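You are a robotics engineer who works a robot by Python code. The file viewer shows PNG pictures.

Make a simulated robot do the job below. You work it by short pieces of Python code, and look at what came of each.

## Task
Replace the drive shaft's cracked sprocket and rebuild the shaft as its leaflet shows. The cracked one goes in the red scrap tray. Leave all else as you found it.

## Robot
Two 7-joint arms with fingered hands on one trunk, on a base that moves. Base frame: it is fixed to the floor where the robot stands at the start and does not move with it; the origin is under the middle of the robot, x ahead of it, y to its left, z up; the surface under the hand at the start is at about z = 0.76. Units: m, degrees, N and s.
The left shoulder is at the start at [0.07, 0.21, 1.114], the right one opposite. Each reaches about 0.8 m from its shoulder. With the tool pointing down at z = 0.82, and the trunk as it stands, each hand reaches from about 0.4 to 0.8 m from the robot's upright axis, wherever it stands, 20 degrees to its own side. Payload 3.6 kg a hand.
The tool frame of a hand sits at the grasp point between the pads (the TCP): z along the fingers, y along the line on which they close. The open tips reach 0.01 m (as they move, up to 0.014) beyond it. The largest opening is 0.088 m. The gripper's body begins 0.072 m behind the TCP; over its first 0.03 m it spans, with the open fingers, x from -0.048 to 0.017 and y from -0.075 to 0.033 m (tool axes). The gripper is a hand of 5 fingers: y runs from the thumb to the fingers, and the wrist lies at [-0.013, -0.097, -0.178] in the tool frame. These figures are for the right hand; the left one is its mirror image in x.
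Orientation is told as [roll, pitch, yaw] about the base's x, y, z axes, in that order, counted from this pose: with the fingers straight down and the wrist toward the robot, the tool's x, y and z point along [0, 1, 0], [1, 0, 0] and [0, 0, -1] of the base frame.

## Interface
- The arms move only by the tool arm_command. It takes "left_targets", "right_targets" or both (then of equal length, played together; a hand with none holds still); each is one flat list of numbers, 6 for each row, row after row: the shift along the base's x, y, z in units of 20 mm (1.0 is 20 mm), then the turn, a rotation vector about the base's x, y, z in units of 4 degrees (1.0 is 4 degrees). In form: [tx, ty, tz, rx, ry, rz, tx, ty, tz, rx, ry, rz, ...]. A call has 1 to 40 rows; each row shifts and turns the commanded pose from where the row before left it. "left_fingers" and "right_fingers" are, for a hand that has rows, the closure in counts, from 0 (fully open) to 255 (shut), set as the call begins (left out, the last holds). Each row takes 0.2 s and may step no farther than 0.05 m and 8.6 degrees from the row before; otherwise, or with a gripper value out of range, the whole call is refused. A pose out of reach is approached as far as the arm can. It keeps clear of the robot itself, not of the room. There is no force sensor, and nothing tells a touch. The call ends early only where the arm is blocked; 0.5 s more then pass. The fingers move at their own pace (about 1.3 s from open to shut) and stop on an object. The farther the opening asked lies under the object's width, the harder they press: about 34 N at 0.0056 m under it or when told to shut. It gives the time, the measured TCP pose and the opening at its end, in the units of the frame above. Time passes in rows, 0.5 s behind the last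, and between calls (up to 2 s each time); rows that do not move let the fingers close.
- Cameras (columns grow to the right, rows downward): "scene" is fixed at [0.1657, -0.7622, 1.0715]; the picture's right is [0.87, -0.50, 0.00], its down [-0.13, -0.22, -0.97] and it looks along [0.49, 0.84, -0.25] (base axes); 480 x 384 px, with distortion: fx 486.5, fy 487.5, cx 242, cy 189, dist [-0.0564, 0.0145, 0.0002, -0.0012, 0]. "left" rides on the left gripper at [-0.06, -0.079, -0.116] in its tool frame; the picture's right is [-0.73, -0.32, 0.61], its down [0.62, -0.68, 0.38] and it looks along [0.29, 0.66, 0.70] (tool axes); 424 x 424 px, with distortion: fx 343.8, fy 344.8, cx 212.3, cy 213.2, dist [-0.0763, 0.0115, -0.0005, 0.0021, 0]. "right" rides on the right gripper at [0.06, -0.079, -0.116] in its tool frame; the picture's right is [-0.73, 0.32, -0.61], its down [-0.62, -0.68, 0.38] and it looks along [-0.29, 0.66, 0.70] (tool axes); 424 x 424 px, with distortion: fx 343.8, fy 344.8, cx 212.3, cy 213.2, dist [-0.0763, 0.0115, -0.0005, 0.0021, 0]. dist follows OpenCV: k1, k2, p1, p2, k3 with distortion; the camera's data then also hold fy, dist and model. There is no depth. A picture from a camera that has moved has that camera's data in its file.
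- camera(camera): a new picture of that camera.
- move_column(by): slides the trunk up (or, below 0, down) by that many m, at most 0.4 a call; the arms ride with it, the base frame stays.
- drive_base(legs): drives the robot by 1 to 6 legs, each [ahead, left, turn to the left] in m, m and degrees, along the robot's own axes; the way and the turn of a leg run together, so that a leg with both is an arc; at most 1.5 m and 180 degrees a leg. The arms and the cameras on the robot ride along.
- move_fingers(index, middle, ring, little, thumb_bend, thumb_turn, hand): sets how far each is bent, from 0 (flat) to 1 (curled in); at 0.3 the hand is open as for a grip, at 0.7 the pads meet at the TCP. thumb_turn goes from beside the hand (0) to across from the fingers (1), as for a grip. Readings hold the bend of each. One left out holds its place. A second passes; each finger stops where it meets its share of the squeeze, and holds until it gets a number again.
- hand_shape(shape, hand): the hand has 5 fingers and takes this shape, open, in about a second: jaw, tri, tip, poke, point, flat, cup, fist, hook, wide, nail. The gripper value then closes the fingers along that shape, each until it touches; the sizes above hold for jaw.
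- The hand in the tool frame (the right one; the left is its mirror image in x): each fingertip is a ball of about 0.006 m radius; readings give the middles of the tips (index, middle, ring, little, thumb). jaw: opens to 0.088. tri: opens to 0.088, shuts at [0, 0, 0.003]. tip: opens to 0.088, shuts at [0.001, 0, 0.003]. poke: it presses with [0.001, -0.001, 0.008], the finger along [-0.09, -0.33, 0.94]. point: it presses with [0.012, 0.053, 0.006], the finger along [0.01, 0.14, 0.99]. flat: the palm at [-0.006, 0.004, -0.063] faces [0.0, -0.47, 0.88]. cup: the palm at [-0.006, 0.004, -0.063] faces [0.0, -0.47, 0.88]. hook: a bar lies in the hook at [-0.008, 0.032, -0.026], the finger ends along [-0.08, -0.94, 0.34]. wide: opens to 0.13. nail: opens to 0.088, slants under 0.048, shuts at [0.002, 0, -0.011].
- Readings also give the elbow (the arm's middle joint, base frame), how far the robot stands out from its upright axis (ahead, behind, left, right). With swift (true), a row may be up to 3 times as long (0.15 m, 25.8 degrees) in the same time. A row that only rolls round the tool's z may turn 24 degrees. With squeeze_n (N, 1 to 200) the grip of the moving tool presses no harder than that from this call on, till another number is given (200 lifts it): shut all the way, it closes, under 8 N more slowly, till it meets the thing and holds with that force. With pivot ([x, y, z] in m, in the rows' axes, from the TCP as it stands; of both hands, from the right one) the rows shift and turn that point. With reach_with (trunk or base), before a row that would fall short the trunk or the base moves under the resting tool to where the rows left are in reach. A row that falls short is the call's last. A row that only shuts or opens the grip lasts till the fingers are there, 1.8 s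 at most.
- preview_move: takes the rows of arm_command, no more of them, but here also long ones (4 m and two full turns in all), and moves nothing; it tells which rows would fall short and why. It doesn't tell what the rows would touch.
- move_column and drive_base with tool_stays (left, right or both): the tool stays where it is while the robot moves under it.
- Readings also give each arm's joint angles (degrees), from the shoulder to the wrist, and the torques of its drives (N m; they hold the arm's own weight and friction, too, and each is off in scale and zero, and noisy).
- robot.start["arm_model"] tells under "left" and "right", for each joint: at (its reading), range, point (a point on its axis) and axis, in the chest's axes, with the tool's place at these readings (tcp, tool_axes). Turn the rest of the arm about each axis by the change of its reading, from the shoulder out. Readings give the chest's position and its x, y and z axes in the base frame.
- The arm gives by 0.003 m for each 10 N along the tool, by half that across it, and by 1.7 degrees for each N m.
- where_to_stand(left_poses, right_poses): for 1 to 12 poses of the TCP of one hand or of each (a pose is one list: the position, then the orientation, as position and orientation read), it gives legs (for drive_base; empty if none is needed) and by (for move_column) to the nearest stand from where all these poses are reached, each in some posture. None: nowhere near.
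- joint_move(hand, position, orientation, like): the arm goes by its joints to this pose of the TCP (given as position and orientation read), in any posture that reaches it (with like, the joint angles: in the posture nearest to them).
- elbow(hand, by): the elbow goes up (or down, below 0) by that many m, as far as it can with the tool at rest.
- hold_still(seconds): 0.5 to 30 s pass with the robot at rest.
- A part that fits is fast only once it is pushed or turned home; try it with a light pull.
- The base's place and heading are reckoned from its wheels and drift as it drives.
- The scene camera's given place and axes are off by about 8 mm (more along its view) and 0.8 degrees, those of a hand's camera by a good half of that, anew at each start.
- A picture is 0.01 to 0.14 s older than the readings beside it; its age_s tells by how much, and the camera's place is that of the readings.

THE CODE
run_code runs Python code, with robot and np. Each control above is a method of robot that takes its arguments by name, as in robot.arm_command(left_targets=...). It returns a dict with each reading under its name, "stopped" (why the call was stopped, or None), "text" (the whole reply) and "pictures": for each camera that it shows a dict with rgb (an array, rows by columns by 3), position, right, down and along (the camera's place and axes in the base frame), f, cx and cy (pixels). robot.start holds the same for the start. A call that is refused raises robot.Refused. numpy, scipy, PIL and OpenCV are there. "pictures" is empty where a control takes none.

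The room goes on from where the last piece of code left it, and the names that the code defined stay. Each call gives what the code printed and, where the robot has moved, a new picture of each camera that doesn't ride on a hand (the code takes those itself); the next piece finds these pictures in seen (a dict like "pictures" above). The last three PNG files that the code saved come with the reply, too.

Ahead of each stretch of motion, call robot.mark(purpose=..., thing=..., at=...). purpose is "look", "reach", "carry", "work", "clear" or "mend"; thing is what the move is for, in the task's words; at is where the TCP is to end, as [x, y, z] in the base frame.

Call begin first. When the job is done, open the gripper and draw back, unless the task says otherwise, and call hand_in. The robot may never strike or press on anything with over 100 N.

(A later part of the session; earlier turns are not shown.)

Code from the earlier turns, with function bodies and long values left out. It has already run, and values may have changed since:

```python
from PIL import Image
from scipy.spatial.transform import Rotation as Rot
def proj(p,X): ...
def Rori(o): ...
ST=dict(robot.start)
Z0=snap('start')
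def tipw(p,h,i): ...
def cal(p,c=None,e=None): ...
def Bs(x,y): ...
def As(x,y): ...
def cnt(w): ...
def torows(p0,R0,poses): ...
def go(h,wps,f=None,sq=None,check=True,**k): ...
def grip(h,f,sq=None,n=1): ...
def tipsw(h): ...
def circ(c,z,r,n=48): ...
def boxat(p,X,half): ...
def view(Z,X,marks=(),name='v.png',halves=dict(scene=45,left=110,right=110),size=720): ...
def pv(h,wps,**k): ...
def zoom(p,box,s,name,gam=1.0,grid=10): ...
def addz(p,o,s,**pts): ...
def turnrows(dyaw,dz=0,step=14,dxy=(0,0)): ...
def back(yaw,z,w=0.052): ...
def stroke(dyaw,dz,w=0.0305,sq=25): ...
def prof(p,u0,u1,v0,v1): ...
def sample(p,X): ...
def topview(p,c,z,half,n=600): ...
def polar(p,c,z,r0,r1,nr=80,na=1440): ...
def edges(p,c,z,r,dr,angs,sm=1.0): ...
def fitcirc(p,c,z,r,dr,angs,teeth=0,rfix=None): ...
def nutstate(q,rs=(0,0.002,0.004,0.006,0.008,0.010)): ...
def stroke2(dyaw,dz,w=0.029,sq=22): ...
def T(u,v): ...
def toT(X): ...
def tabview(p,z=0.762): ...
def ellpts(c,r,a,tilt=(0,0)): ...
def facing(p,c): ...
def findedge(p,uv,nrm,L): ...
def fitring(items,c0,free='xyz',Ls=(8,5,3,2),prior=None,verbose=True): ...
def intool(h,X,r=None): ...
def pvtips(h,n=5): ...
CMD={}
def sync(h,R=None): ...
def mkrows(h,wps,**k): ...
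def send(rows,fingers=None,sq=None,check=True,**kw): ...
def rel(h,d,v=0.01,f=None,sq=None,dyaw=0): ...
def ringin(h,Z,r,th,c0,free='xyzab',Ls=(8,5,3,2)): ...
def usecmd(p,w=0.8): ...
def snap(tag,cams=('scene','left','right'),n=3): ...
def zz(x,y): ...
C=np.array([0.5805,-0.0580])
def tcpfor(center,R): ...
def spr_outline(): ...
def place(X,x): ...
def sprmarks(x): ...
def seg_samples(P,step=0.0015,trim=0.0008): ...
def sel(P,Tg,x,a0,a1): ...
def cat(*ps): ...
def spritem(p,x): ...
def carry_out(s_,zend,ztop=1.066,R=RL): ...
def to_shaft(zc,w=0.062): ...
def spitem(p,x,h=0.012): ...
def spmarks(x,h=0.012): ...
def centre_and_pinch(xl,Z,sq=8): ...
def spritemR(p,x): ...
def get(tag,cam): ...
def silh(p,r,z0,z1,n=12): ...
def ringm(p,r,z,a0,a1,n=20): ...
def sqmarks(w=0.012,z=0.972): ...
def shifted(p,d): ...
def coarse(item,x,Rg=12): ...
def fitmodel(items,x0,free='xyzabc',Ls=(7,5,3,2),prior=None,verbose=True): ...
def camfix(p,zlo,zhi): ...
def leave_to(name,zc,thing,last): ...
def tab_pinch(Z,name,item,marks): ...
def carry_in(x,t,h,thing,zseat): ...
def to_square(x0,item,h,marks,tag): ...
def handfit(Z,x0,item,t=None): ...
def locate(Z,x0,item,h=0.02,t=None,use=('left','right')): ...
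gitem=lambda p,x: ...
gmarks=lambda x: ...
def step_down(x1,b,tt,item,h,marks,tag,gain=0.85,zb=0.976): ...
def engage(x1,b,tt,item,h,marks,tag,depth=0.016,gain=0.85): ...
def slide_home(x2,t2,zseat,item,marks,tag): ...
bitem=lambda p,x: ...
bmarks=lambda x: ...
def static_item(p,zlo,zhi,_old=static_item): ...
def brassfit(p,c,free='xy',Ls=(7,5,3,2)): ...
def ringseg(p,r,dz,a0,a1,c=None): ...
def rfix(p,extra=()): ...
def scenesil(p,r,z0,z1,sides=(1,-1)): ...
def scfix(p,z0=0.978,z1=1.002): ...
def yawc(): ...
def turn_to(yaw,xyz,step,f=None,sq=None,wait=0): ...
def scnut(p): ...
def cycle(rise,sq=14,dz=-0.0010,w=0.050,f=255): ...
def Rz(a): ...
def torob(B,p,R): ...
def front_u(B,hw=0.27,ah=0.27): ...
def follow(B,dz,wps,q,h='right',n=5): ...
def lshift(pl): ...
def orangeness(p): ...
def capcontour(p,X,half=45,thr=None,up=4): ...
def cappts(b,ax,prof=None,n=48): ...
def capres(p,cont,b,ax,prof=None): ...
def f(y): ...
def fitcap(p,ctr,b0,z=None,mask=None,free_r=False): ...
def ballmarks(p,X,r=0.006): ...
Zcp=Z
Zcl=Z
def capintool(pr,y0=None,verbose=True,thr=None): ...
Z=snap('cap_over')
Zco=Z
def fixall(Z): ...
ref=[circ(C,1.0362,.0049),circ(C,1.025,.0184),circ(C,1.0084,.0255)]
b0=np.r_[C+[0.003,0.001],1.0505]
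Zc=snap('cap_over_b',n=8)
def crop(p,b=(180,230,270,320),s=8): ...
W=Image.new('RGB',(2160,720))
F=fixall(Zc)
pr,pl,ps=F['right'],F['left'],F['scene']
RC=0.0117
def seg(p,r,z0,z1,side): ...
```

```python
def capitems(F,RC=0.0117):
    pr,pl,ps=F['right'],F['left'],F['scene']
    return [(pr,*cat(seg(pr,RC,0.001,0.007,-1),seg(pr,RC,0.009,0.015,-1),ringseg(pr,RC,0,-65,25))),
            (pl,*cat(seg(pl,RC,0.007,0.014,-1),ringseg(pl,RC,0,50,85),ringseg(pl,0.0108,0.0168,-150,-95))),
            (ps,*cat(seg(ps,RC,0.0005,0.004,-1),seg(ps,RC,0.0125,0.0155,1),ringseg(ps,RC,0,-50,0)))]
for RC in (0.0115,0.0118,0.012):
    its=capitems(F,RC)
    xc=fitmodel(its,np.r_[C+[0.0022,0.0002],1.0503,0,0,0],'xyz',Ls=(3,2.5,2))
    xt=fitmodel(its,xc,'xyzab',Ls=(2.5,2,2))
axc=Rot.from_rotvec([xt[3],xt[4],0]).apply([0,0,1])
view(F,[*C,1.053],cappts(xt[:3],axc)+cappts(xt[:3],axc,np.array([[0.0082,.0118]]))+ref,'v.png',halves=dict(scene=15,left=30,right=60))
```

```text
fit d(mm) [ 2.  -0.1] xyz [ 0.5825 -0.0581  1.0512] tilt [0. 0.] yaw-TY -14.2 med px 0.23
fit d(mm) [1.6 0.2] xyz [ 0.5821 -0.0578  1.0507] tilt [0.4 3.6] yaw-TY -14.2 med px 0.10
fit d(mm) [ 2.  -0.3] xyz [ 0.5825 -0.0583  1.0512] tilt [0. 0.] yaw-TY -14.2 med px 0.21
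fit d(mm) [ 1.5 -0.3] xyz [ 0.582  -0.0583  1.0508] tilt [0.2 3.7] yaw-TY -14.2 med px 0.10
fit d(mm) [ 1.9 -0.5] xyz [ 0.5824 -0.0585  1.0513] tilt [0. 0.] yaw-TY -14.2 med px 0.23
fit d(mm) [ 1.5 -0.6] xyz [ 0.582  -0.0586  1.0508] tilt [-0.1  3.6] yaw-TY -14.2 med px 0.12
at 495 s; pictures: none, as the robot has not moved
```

View /workdir/runs/start0/v.png

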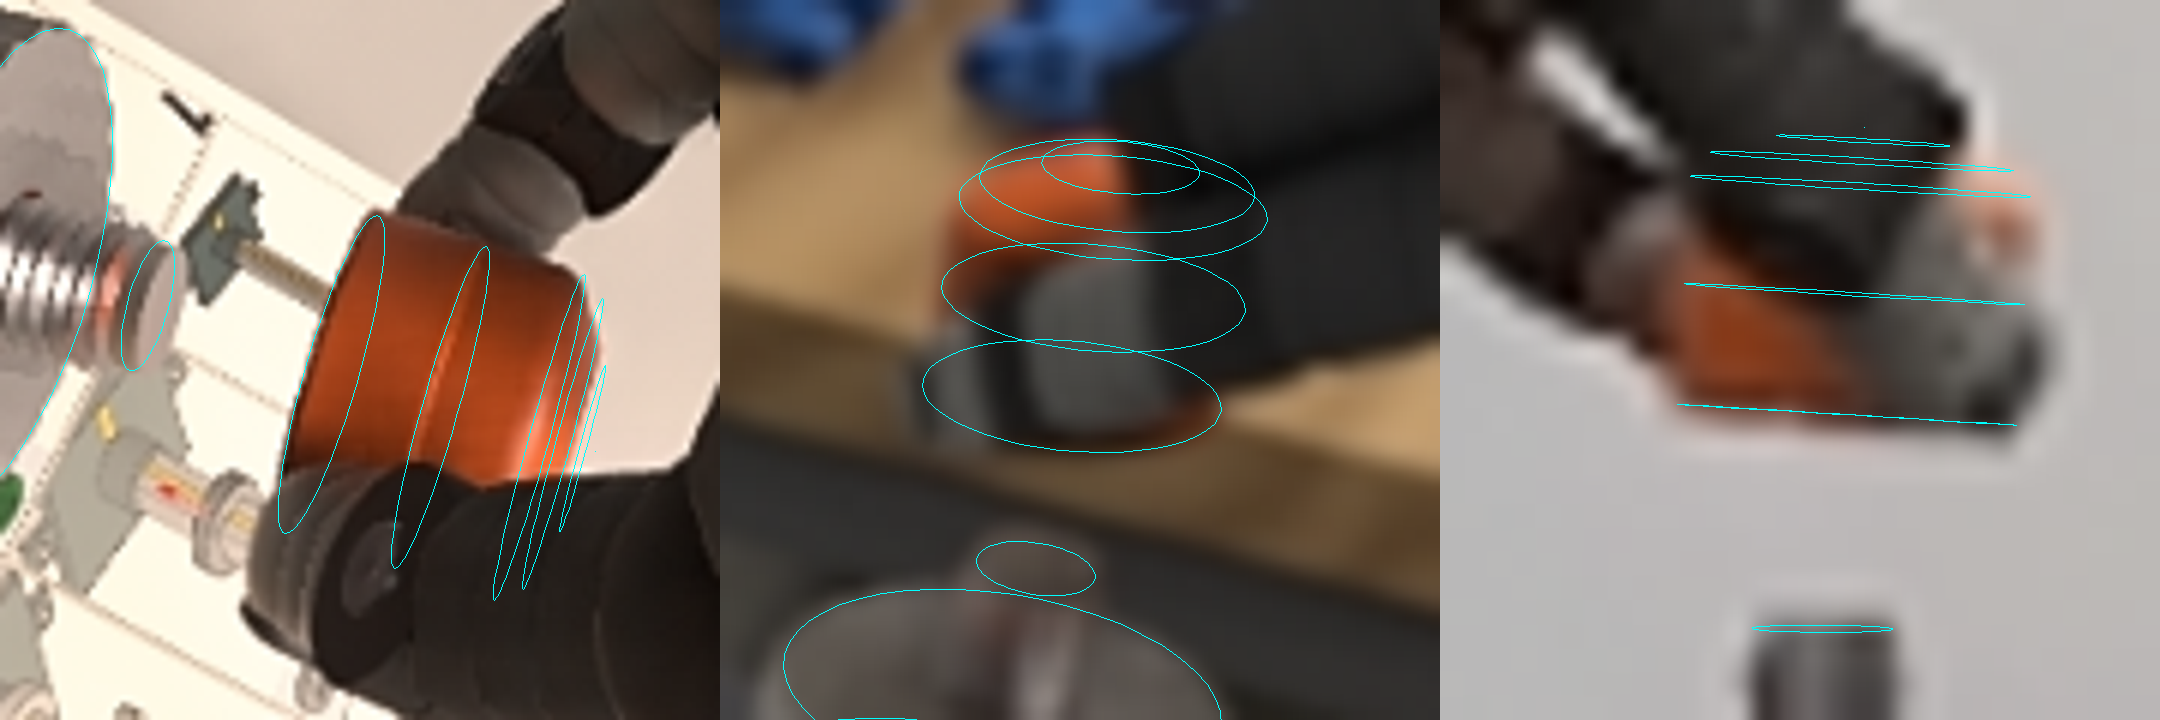

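```python
p,R=CMD['right']
off=np.array([-2.5,0.6,-2.5])/1000   # commanded frame minus true frame, from the right camera
piv=np.array([0.5820,-0.0583,1.0508])+off
dR=Rot.from_rotvec([0,np.radians(-3.4),0]).as_matrix()
d=np.array([-0.0015,0.0003,-0.0115])
p1=piv+dR@(p-piv)+d
go('right',[(p1,dR@R,0.004)])
Zc=snap('cap_near',n=6);F=fixall(Zc);its=capitems(F,0.0118)
xc=fitmodel(its,np.r_[C,1.0393,0,0,0],'xyz',Ls=(3,2.5,2));xt=fitmodel(its,xc,'xyzab',Ls=(2.5,2,2))
axc=Rot.from_rotvec([xt[3],xt[4],0]).apply([0,0,1])
view(F,[*C,1.042],cappts(xt[:3],axc)+cappts(xt[:3],axc,np.array([[0.0082,.0118]]))+ref,'v.png',halves=dict(scene=15,left=30,right=60))
print(ST['right_fingertips'])
```

```text
right at [ 0.577  -0.0553  1.0447] [-51.2, -0.2, 88.3] err mm [-0.6  0.3 -0.4] open 0.0174
fit d(mm) [-0.6  1.1] xyz [ 0.5799 -0.0569 -0.0015] tilt [0. 0.] yaw-TY -14.2 med px 0.18
fit d(mm) [1.4 0.7] xyz [ 0.5819 -0.0573  0.0003] tilt [0. 0.] yaw-TY -14.2 med px 0.24
fit d(mm) [-0.3  0.2] xyz [ 0.5802 -0.0578  0.    ] tilt [0. 0.] yaw-TY -14.2 med px 0.03
fit d(mm) [ 0.1 -0.8] xyz [ 0.5806 -0.0588  1.0383] tilt [0. 0.] yaw-TY -14.2 med px 0.24
fit d(mm) [-0.8 -0.9] xyz [ 0.5797 -0.0589  1.0375] tilt [-0.8  5.4] yaw-TY -14.2 med px 0.15
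[[0.0001, 0.013, 0.0024], [-0.0067, -0.0019, -0.0498], [-0.0214, -0.0032, -0.0556], [-0.0313, -0.0054, -0.0598], [-0.0001, -0.0156, 0.0017]]
at 497 s; pictures: scene
```

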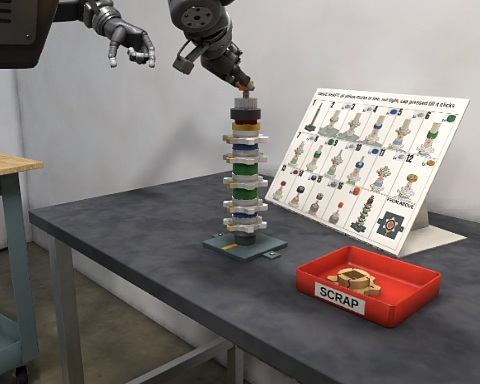

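View /workdir/runs/start0/v.png

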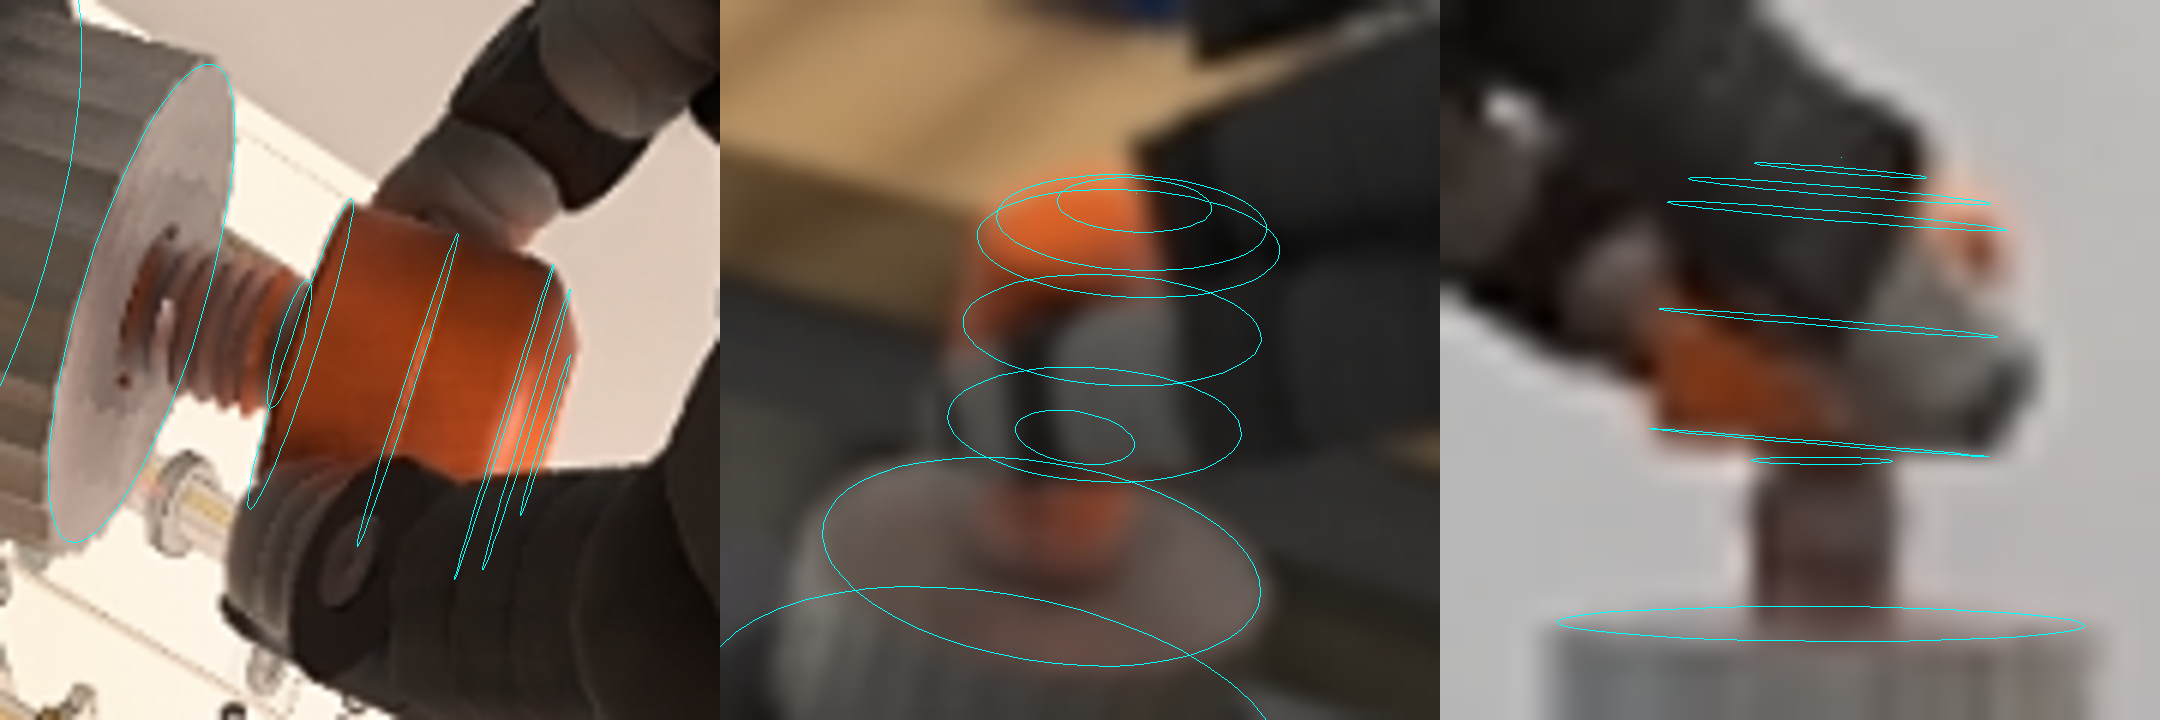

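```python
Zn=Zc
rel('right',[0,0.0002,-0.0050],0.0015)
Zc=snap('cap_in',n=4);F=fixall(Zc)
view(F,[*C,1.040],cappts([*C,1.0325],[0,0,1])+ref,'v.png',halves=dict(scene=15,left=30,right=60))
W=Image.new('RGB',(2160,720))
for i,p in enumerate([Zco['right'],Zn['right'],Zc['right']]): W.paste(crop(p,(180,232,270,322)),(720*i,0))
W.save('w.png')
print(ST['right_fingertips'],ST['right_joint torques'])
```

```text
right at [ 0.5775 -0.0551  1.0416] [-51.2, -0.2, 88.3] err mm [-0.1  0.3  1.5] open 0.0172
fit d(mm) [-0.6  2. ] xyz [ 0.5799 -0.056  -0.0021] tilt [0. 0.] yaw-TY -14.2 med px 0.18
fit d(mm) [1.8 0.8] xyz [ 0.5823 -0.0572  0.0001] tilt [0. 0.] yaw-TY -14.2 med px 0.23
fit d(mm) [-0.3  0.2] xyz [ 0.5802 -0.0578  0.    ] tilt [0. 0.] yaw-TY -14.2 med px 0.03
[[0.0001, 0.013, 0.0024], [-0.0067, -0.0019, -0.0498], [-0.0214, -0.0032, -0.0556], [-0.0313, -0.0054, -0.0598], [0.0001, -0.0158, 0.0023]] [11.22, 0.15, 4.63, -0.98, -0.58, -0.3, 0.01]
at 498 s; pictures: scene
```

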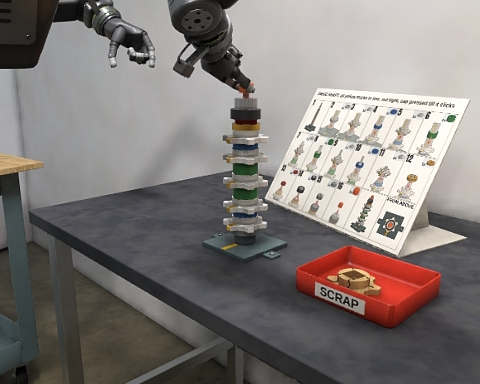

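View /workdir/runs/start0/v.png

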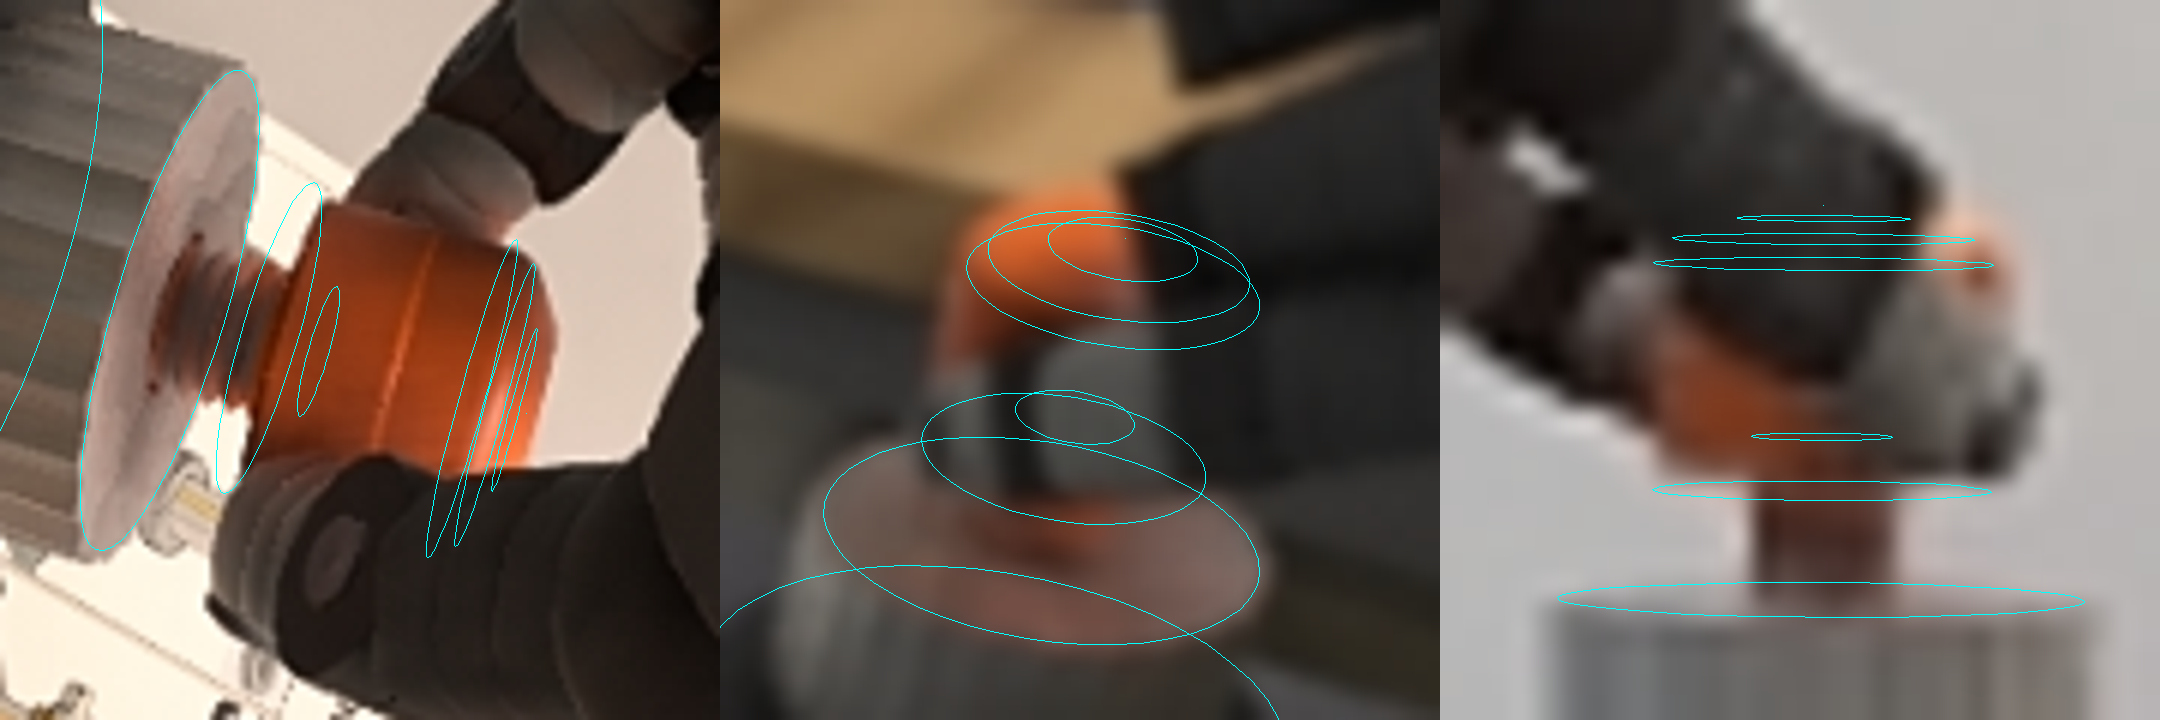

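View /workdir/runs/start0/w.png

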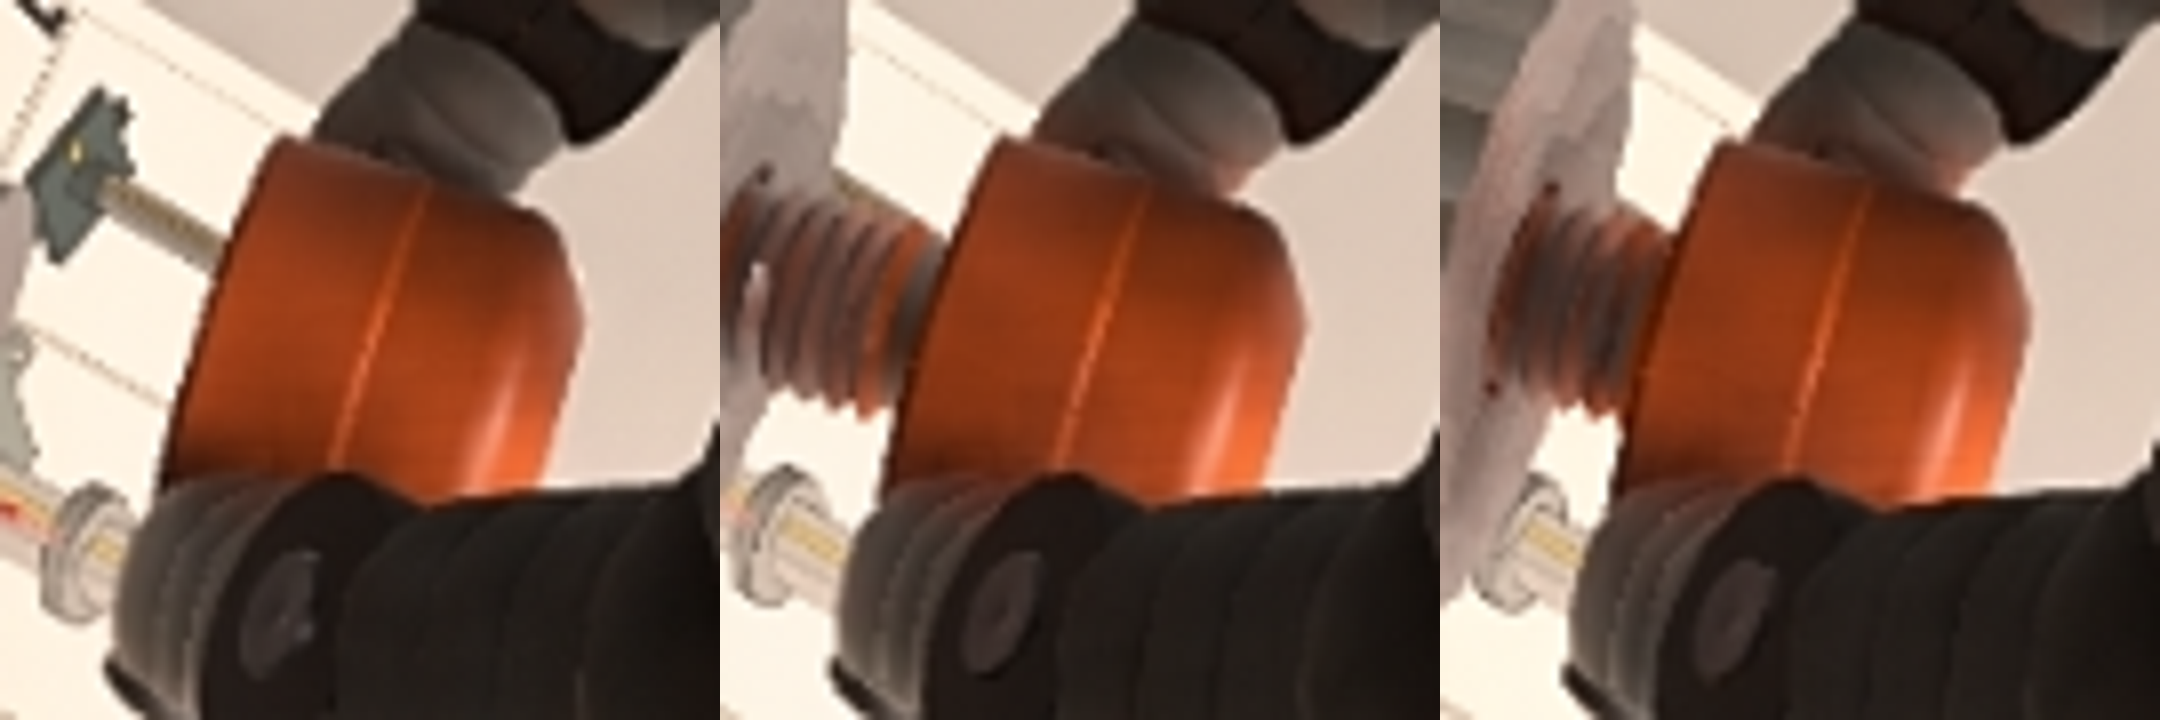

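```python
Zn=Zc
rel('right',[-0.0004,0.0005,-0.0035],0.0012)
Zc=snap('cap_in2',n=4);F=fixall(Zc)
view(F,[*C,1.038],cappts([*C,1.030],[0,0,1])+ref,'v.png',halves=dict(scene=15,left=30,right=60))
W=Image.new('RGB',(2160,720))
for i,p in enumerate([Zco['right'],Zn['right'],Zc['right']]): W.paste(crop(p,(180,232,270,322)),(720*i,0))
W.save('w.png')
print(ST['right_fingertips'],ST['right_joint torques'])
```

```text
right at [ 0.5763 -0.0562  1.0364] [-51.2, -0.2, 88.3] err mm [-0.9 -1.3 -0.2] open 0.0175
fit d(mm) [0.4 2.6] xyz [ 0.5809 -0.0554 -0.001 ] tilt [0. 0.] yaw-TY -14.2 med px 0.22
fit d(mm) [1.7 0.5] xyz [ 0.5822 -0.0575  0.    ] tilt [0. 0.] yaw-TY -14.2 med px 0.21
fit d(mm) [-0.3  0.2] xyz [ 0.5802 -0.0578  0.    ] tilt [0. 0.] yaw-TY -14.2 med px 0.04
[[0.0, 0.0137, 0.0029], [-0.0067, -0.0019, -0.0498], [-0.0214, -0.0032, -0.0556], [-0.0313, -0.0054, -0.0598], [-0.0004, -0.0159, 0.0014]] [10.59, -0.26, 4.27, -0.33, -0.27, -0.1, 0.08]
at 499 s; pictures: scene
```

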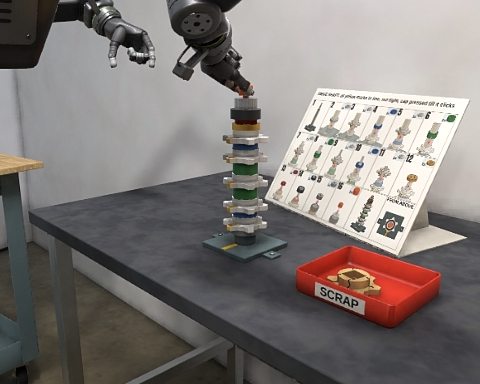

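View /workdir/runs/start0/v.png

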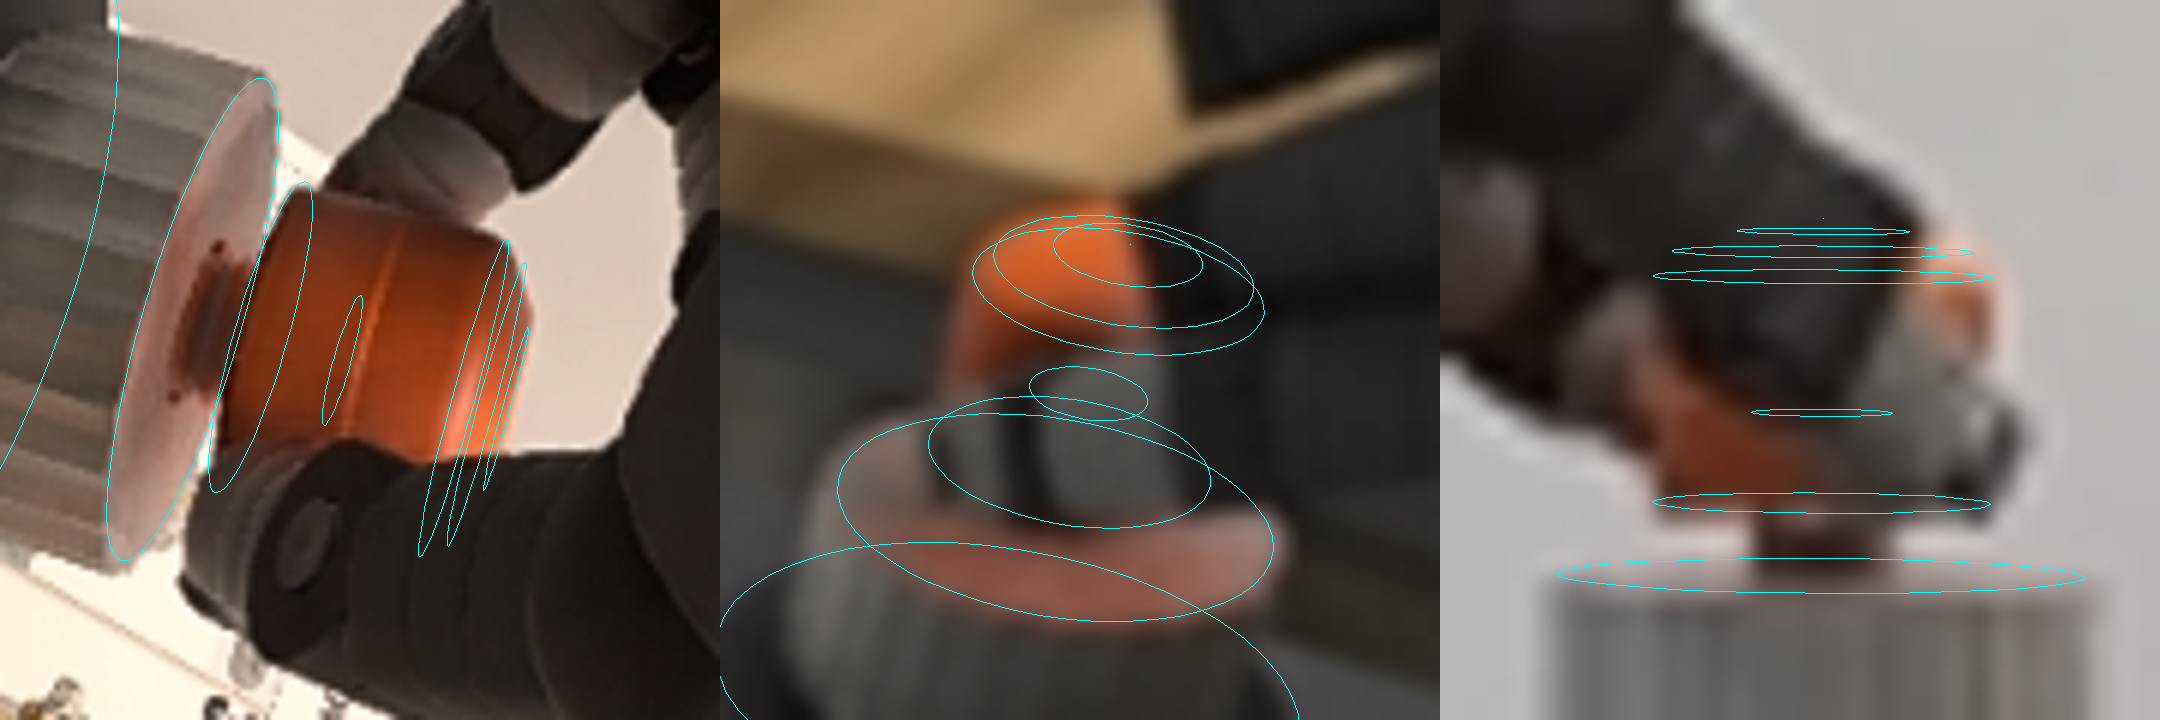

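View /workdir/runs/start0/w.png

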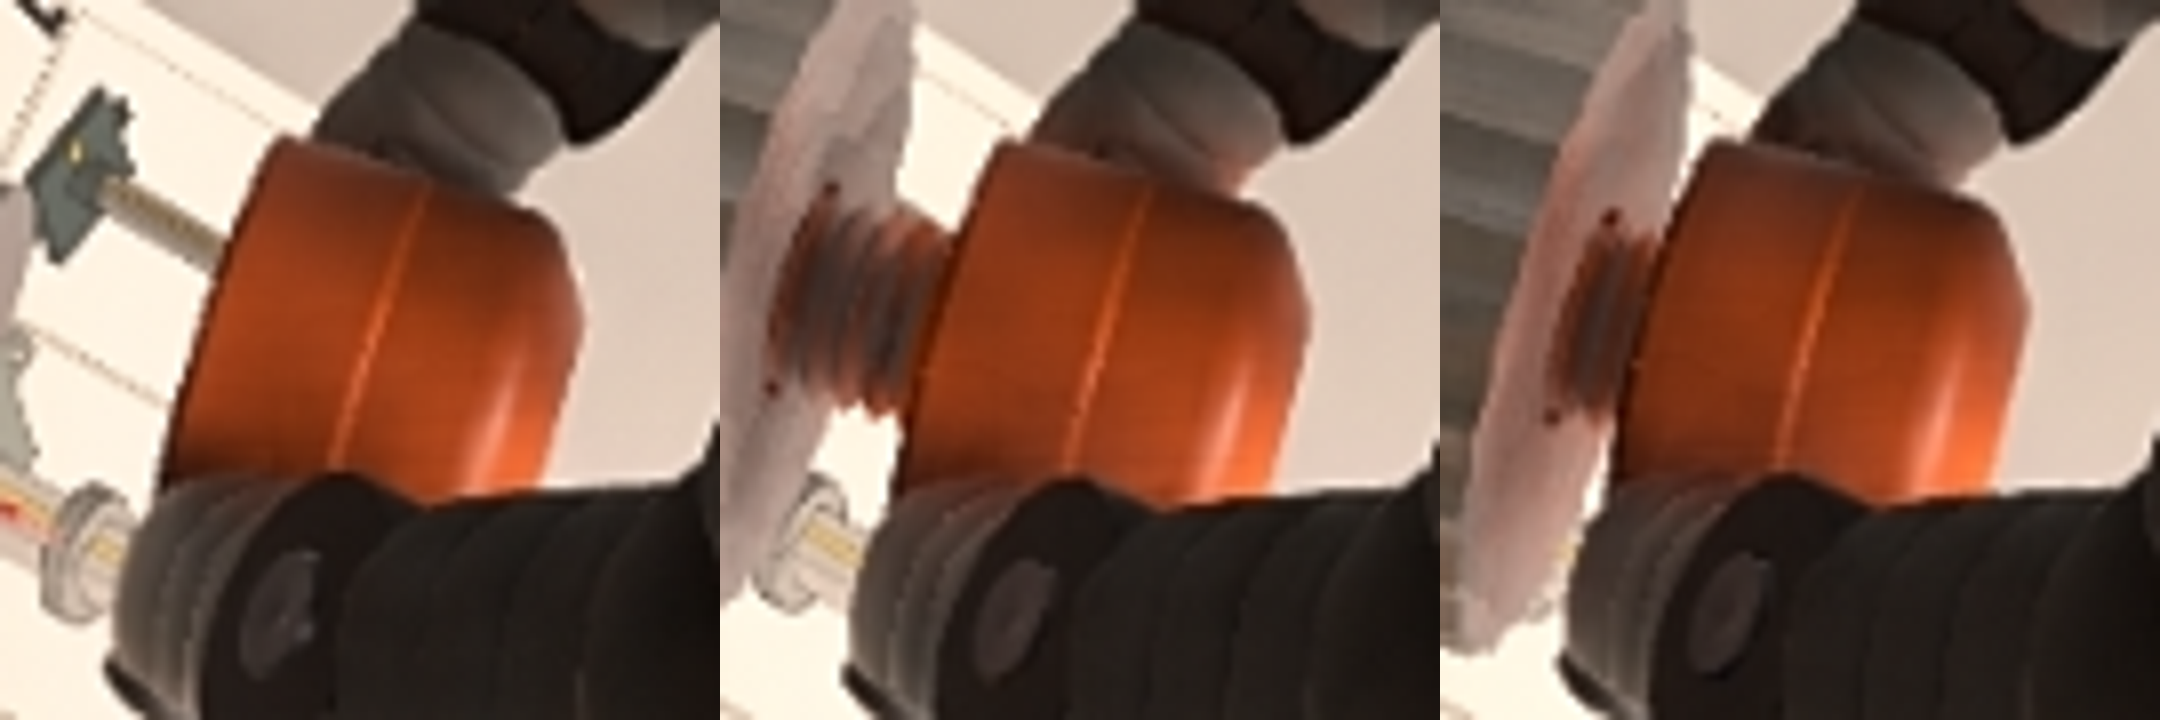

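```python
Zn=Zc
robot.mark(purpose='work',thing='orange cap',at=[float(v) for v in CMD['right'][0]-[0,0,0.0025]])
rel('right',[0.0002,0.0002,-0.0026],0.0012)
Zc=snap('cap_in3',n=4);F=fixall(Zc)
view(F,[*C,1.038],cappts([*C,1.0276],[0,0,1])+ref,'v.png',halves=dict(scene=15,left=30,right=60))
W=Image.new('RGB',(2160,720))
for i,p in enumerate([Zco['right'],Zn['right'],Zc['right']]): W.paste(crop(p,(180,232,270,322)),(720*i,0))
W.save('w.png')
print(ST['right_fingertips'],ST['right_joint torques'])
```

```text
right at [ 0.5764 -0.054   1.0362] [-51.3, -0.4, 88.3] err mm [-1.   0.7  2.2] open 0.0176
fit d(mm) [-0.1  1.1] xyz [ 0.5804 -0.0569 -0.0026] tilt [0. 0.] yaw-TY -14.2 med px 0.21
fit d(mm) [2.1 0.9] xyz [ 0.5826 -0.0571  0.    ] tilt [0. 0.] yaw-TY -14.2 med px 0.20
fit d(mm) [-0.3  0.2] xyz [ 0.5802 -0.0578  0.    ] tilt [0. 0.] yaw-TY -14.2 med px 0.04
[[0.0006, 0.0135, 0.0034], [-0.0067, -0.0019, -0.0498], [-0.0214, -0.0032, -0.0556], [-0.0313, -0.0054, -0.0598], [-0.0009, -0.0158, 0.0019]] [9.3, -0.67, 3.34, -0.33, 0.11, 0.27, 0.16]
at 500 s; pictures: scene
```

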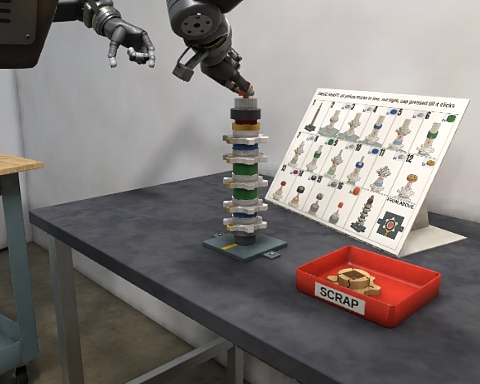

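View /workdir/runs/start0/v.png

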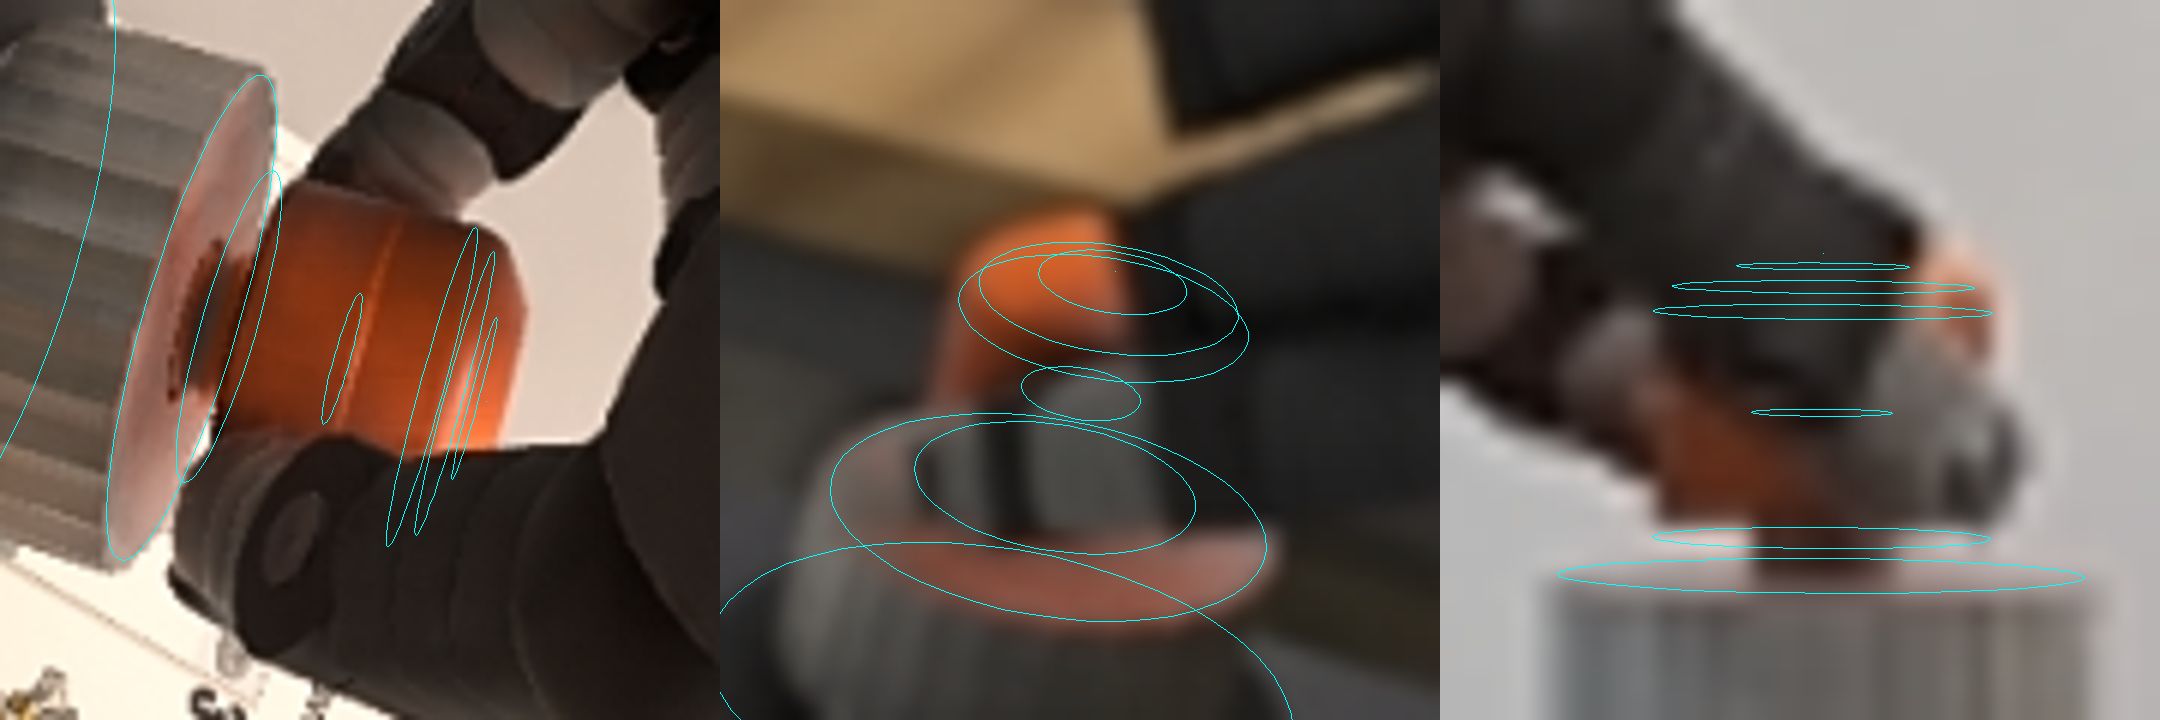

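View /workdir/runs/start0/w.png

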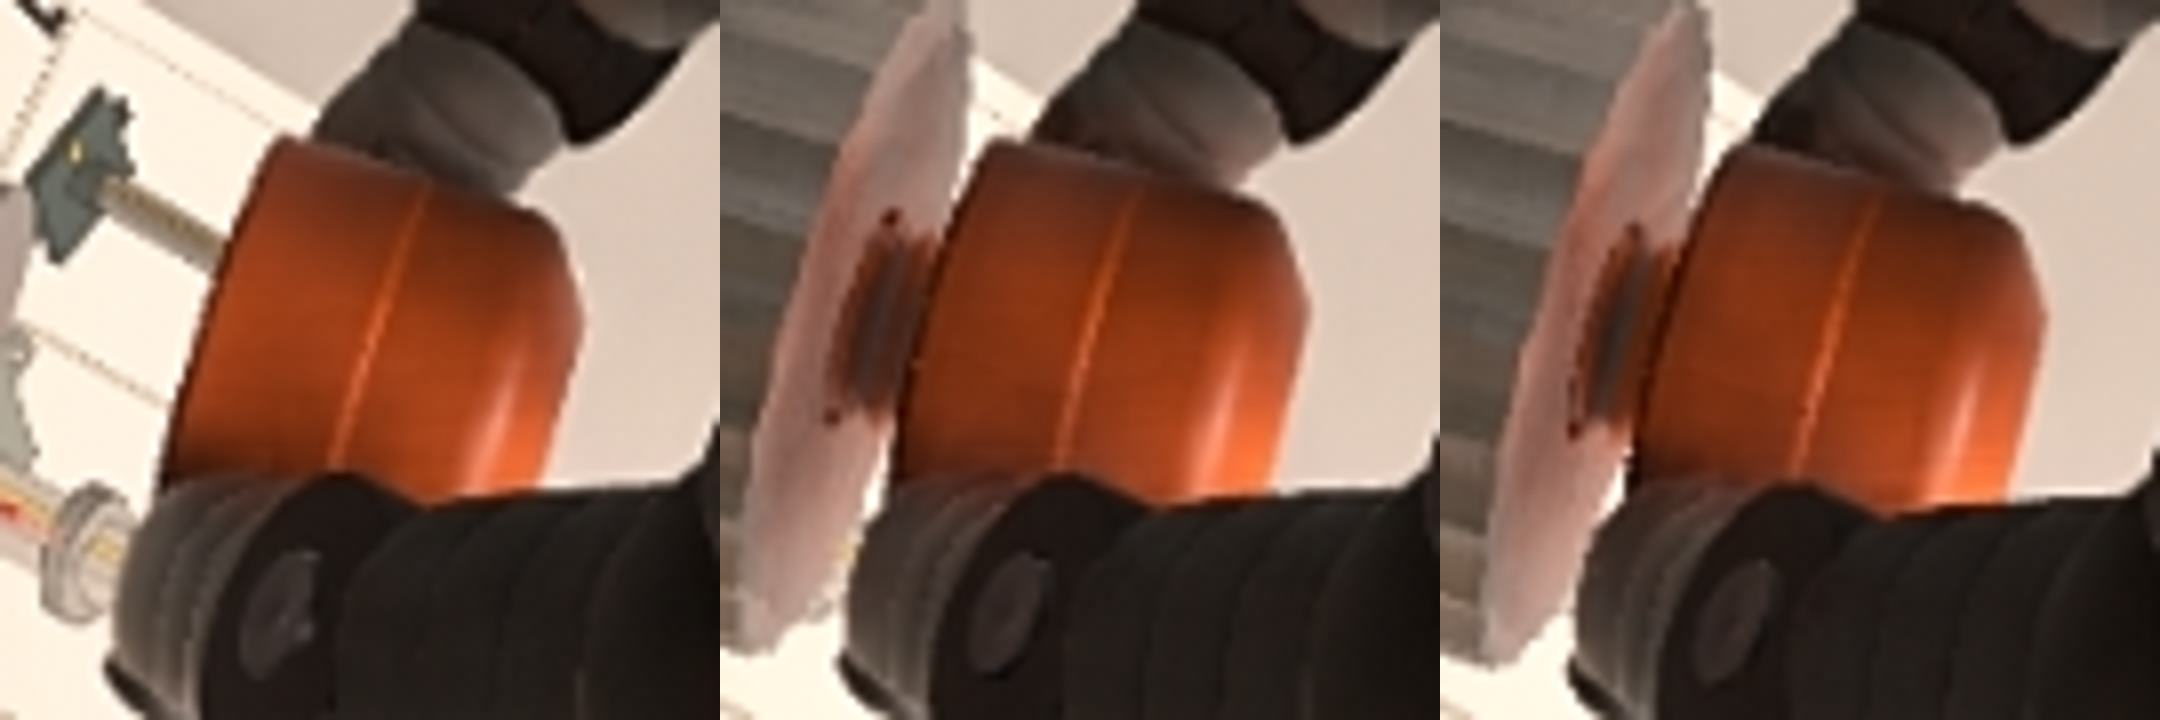

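```python
p,R=CMD['right']
RT=Rori([0,0,60])
C3=C+[0.0,0.001]
robot.mark(purpose='work',thing='orange cap',at=[float(C3[0]),float(C3[1]),1.052])
go('right',[(p+[0,0,0.002],R,0.001)],f=cnt(0.042))
Zr_=snap('cap_released',n=4)
p,R=CMD['right']
print(pv('right',[(p+[-0.002,0,0.03],R,0.015),(np.r_[C3,1.074],RT,0.02),(np.r_[C3,1.035],RT,0.02)],blend=0.01))
F=fixall(Zr_)
view(F,[*C,1.038],cappts([*C,1.0276],[0,0,1])+ref,'v.png',halves=dict(scene=15,left=30,right=60))
print(ST['right_fingertips'],ST['right_joint torques'])
```

```text
right at [ 0.5787 -0.0557  1.0362] [-51.2, -0.4, 88.3] err mm [ 1.3 -1.   0.2] open 0.0416
every row is in reach
fit d(mm) [-1.3  2.1] xyz [ 0.5792 -0.0559 -0.0007] tilt [0. 0.] yaw-TY -14.2 med px 0.21
fit d(mm) [2.1 0.9] xyz [ 0.5826 -0.0571 -0.    ] tilt [0. 0.] yaw-TY -14.2 med px 0.22
fit d(mm) [-0.3  0.2] xyz [ 0.5802 -0.0578  0.    ] tilt [0. 0.] yaw-TY -14.2 med px 0.04
[[-0.0001, 0.027, 0.0034], [-0.0066, -0.0025, -0.04], [-0.0203, -0.0057, -0.0458], [-0.0311, -0.0067, -0.0519], [-0.0007, -0.0281, 0.0029]] [12.17, 0.0, 5.21, -1.15, -0.46, -0.12, -0.07]
at 501 s; pictures: scene
```

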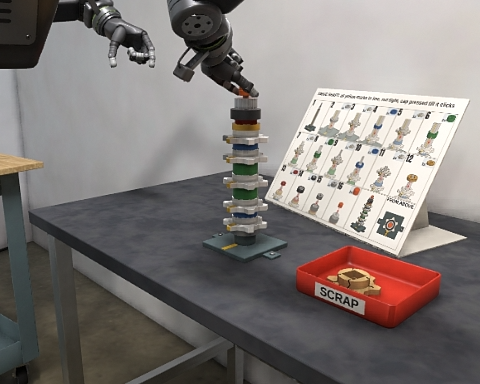

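View /workdir/runs/start0/v.png

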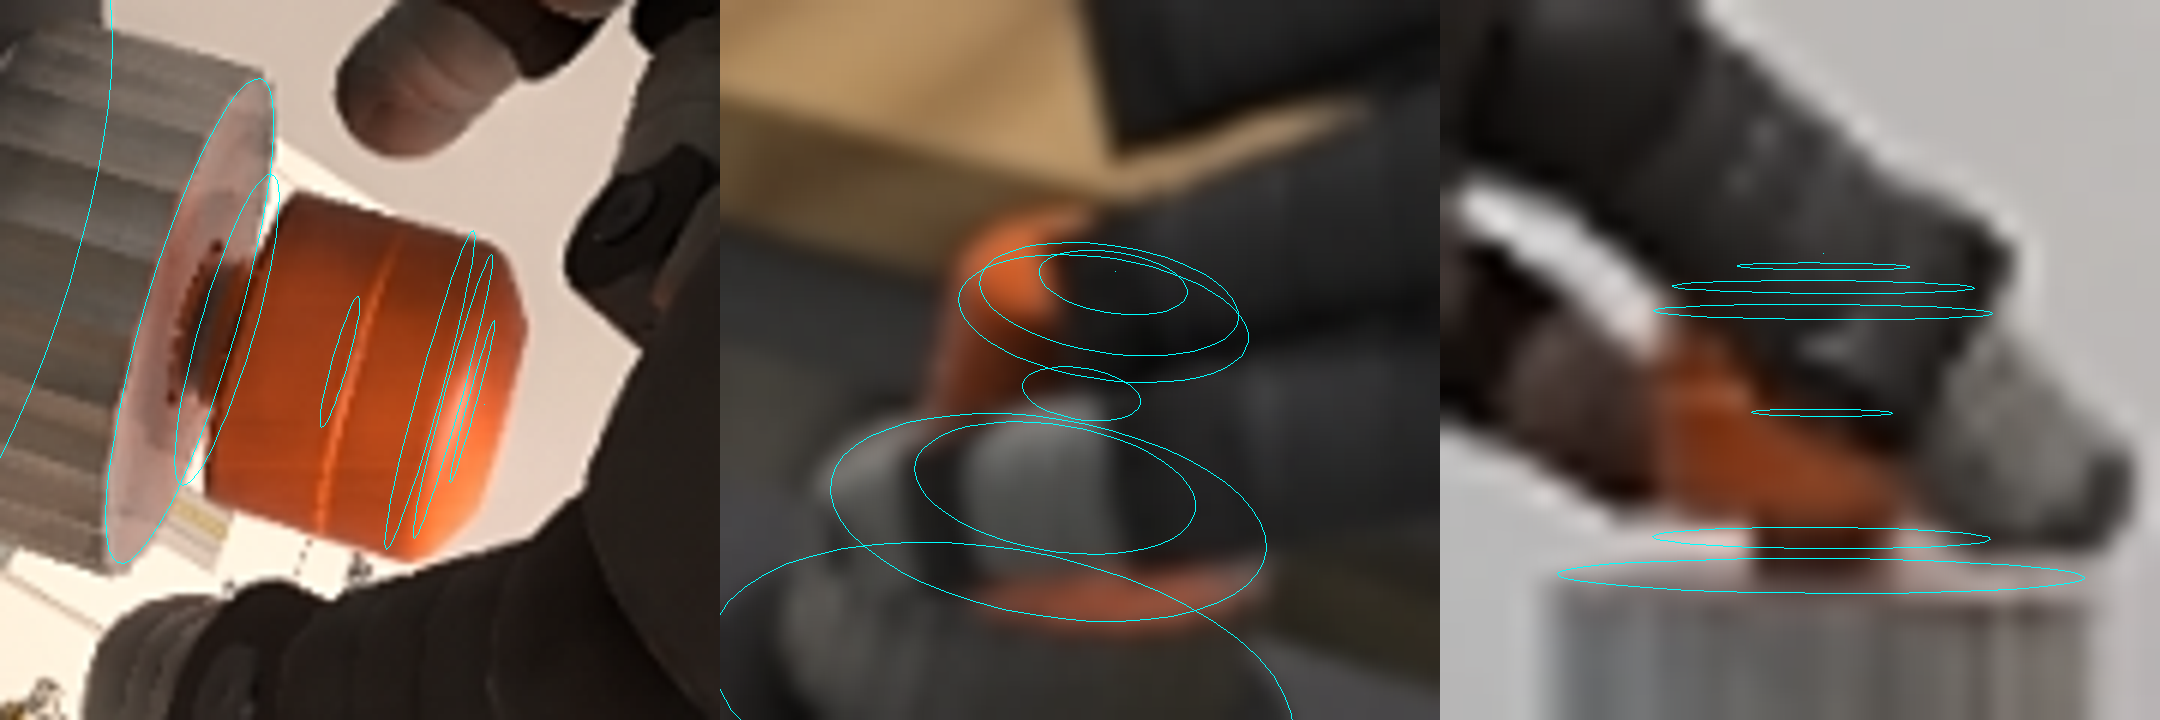

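```python
p,R=CMD['right']
go('right',[(p+[-0.002,0,0.026],R,0.012),(np.r_[C3,1.076],RT,0.02)],blend=0.015)
Zproud=snap('cap_proud',n=4)
go('right',[(np.r_[C3,1.063],RT,0.004)],f=255,sq=15)
Z=snap('over_dome',n=4)
print(ST['right_fingertips'],ST['right_joint torques'],ST['right_joint angles'])
tw=CMD['right'][0]+np.array(ST['right_fingertips'])@CMD['right'][1].T;print(tw)
view(Z,[*C,1.045],cappts([*C,1.0296],[0,0,1])+ref+[circ(tw[0][:2],tw[0][2],.006),circ(tw[4][:2],tw[4][2],.006)],'v.png',halves=dict(scene=20,left=40,right=80))
a=Z0['scene']['rgb'];b=Zproud['scene']['rgb']
ims=[Image.fromarray(q[78:122,223:267]).resize((700,700),Image.BICUBIC) for q in (a,b)]
W=Image.new('RGB',(1400,700))
for i,im in enumerate(ims): W.paste(im,(700*i,0))
W.save('w.png')
```

```text
right at [ 0.581  -0.0571  1.0754] [-0.1, -0.1, 60.3] err mm [ 0.5 -0.1 -0.6] open 0.0416
right at [ 0.5799 -0.057   1.0634] [-0.1, -0.2, 60.2] err mm [-0.6  0.   0.4] open 0.0
[[0.0011, 0.0044, 0.0042], [-0.0066, -0.0025, -0.04], [-0.0203, -0.0057, -0.0458], [-0.0311, -0.0067, -0.0519], [0.0008, -0.0075, 0.0034]] [12.21, 0.02, 5.76, -1.86, -0.23, 0.36, -0.01] [110.2, 27.1, -112.2, 108.7, 77.3, -42.3, 44.1]
[[ 0.5817 -0.0526  1.0588]
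 [ 0.585  -0.0625  1.103 ]
 [ 0.5952 -0.0721  1.1088]
 [ 0.6041 -0.0784  1.1149]
 [ 0.5761 -0.0631  1.0596]]
at 506 s; pictures: scene, w.png
```

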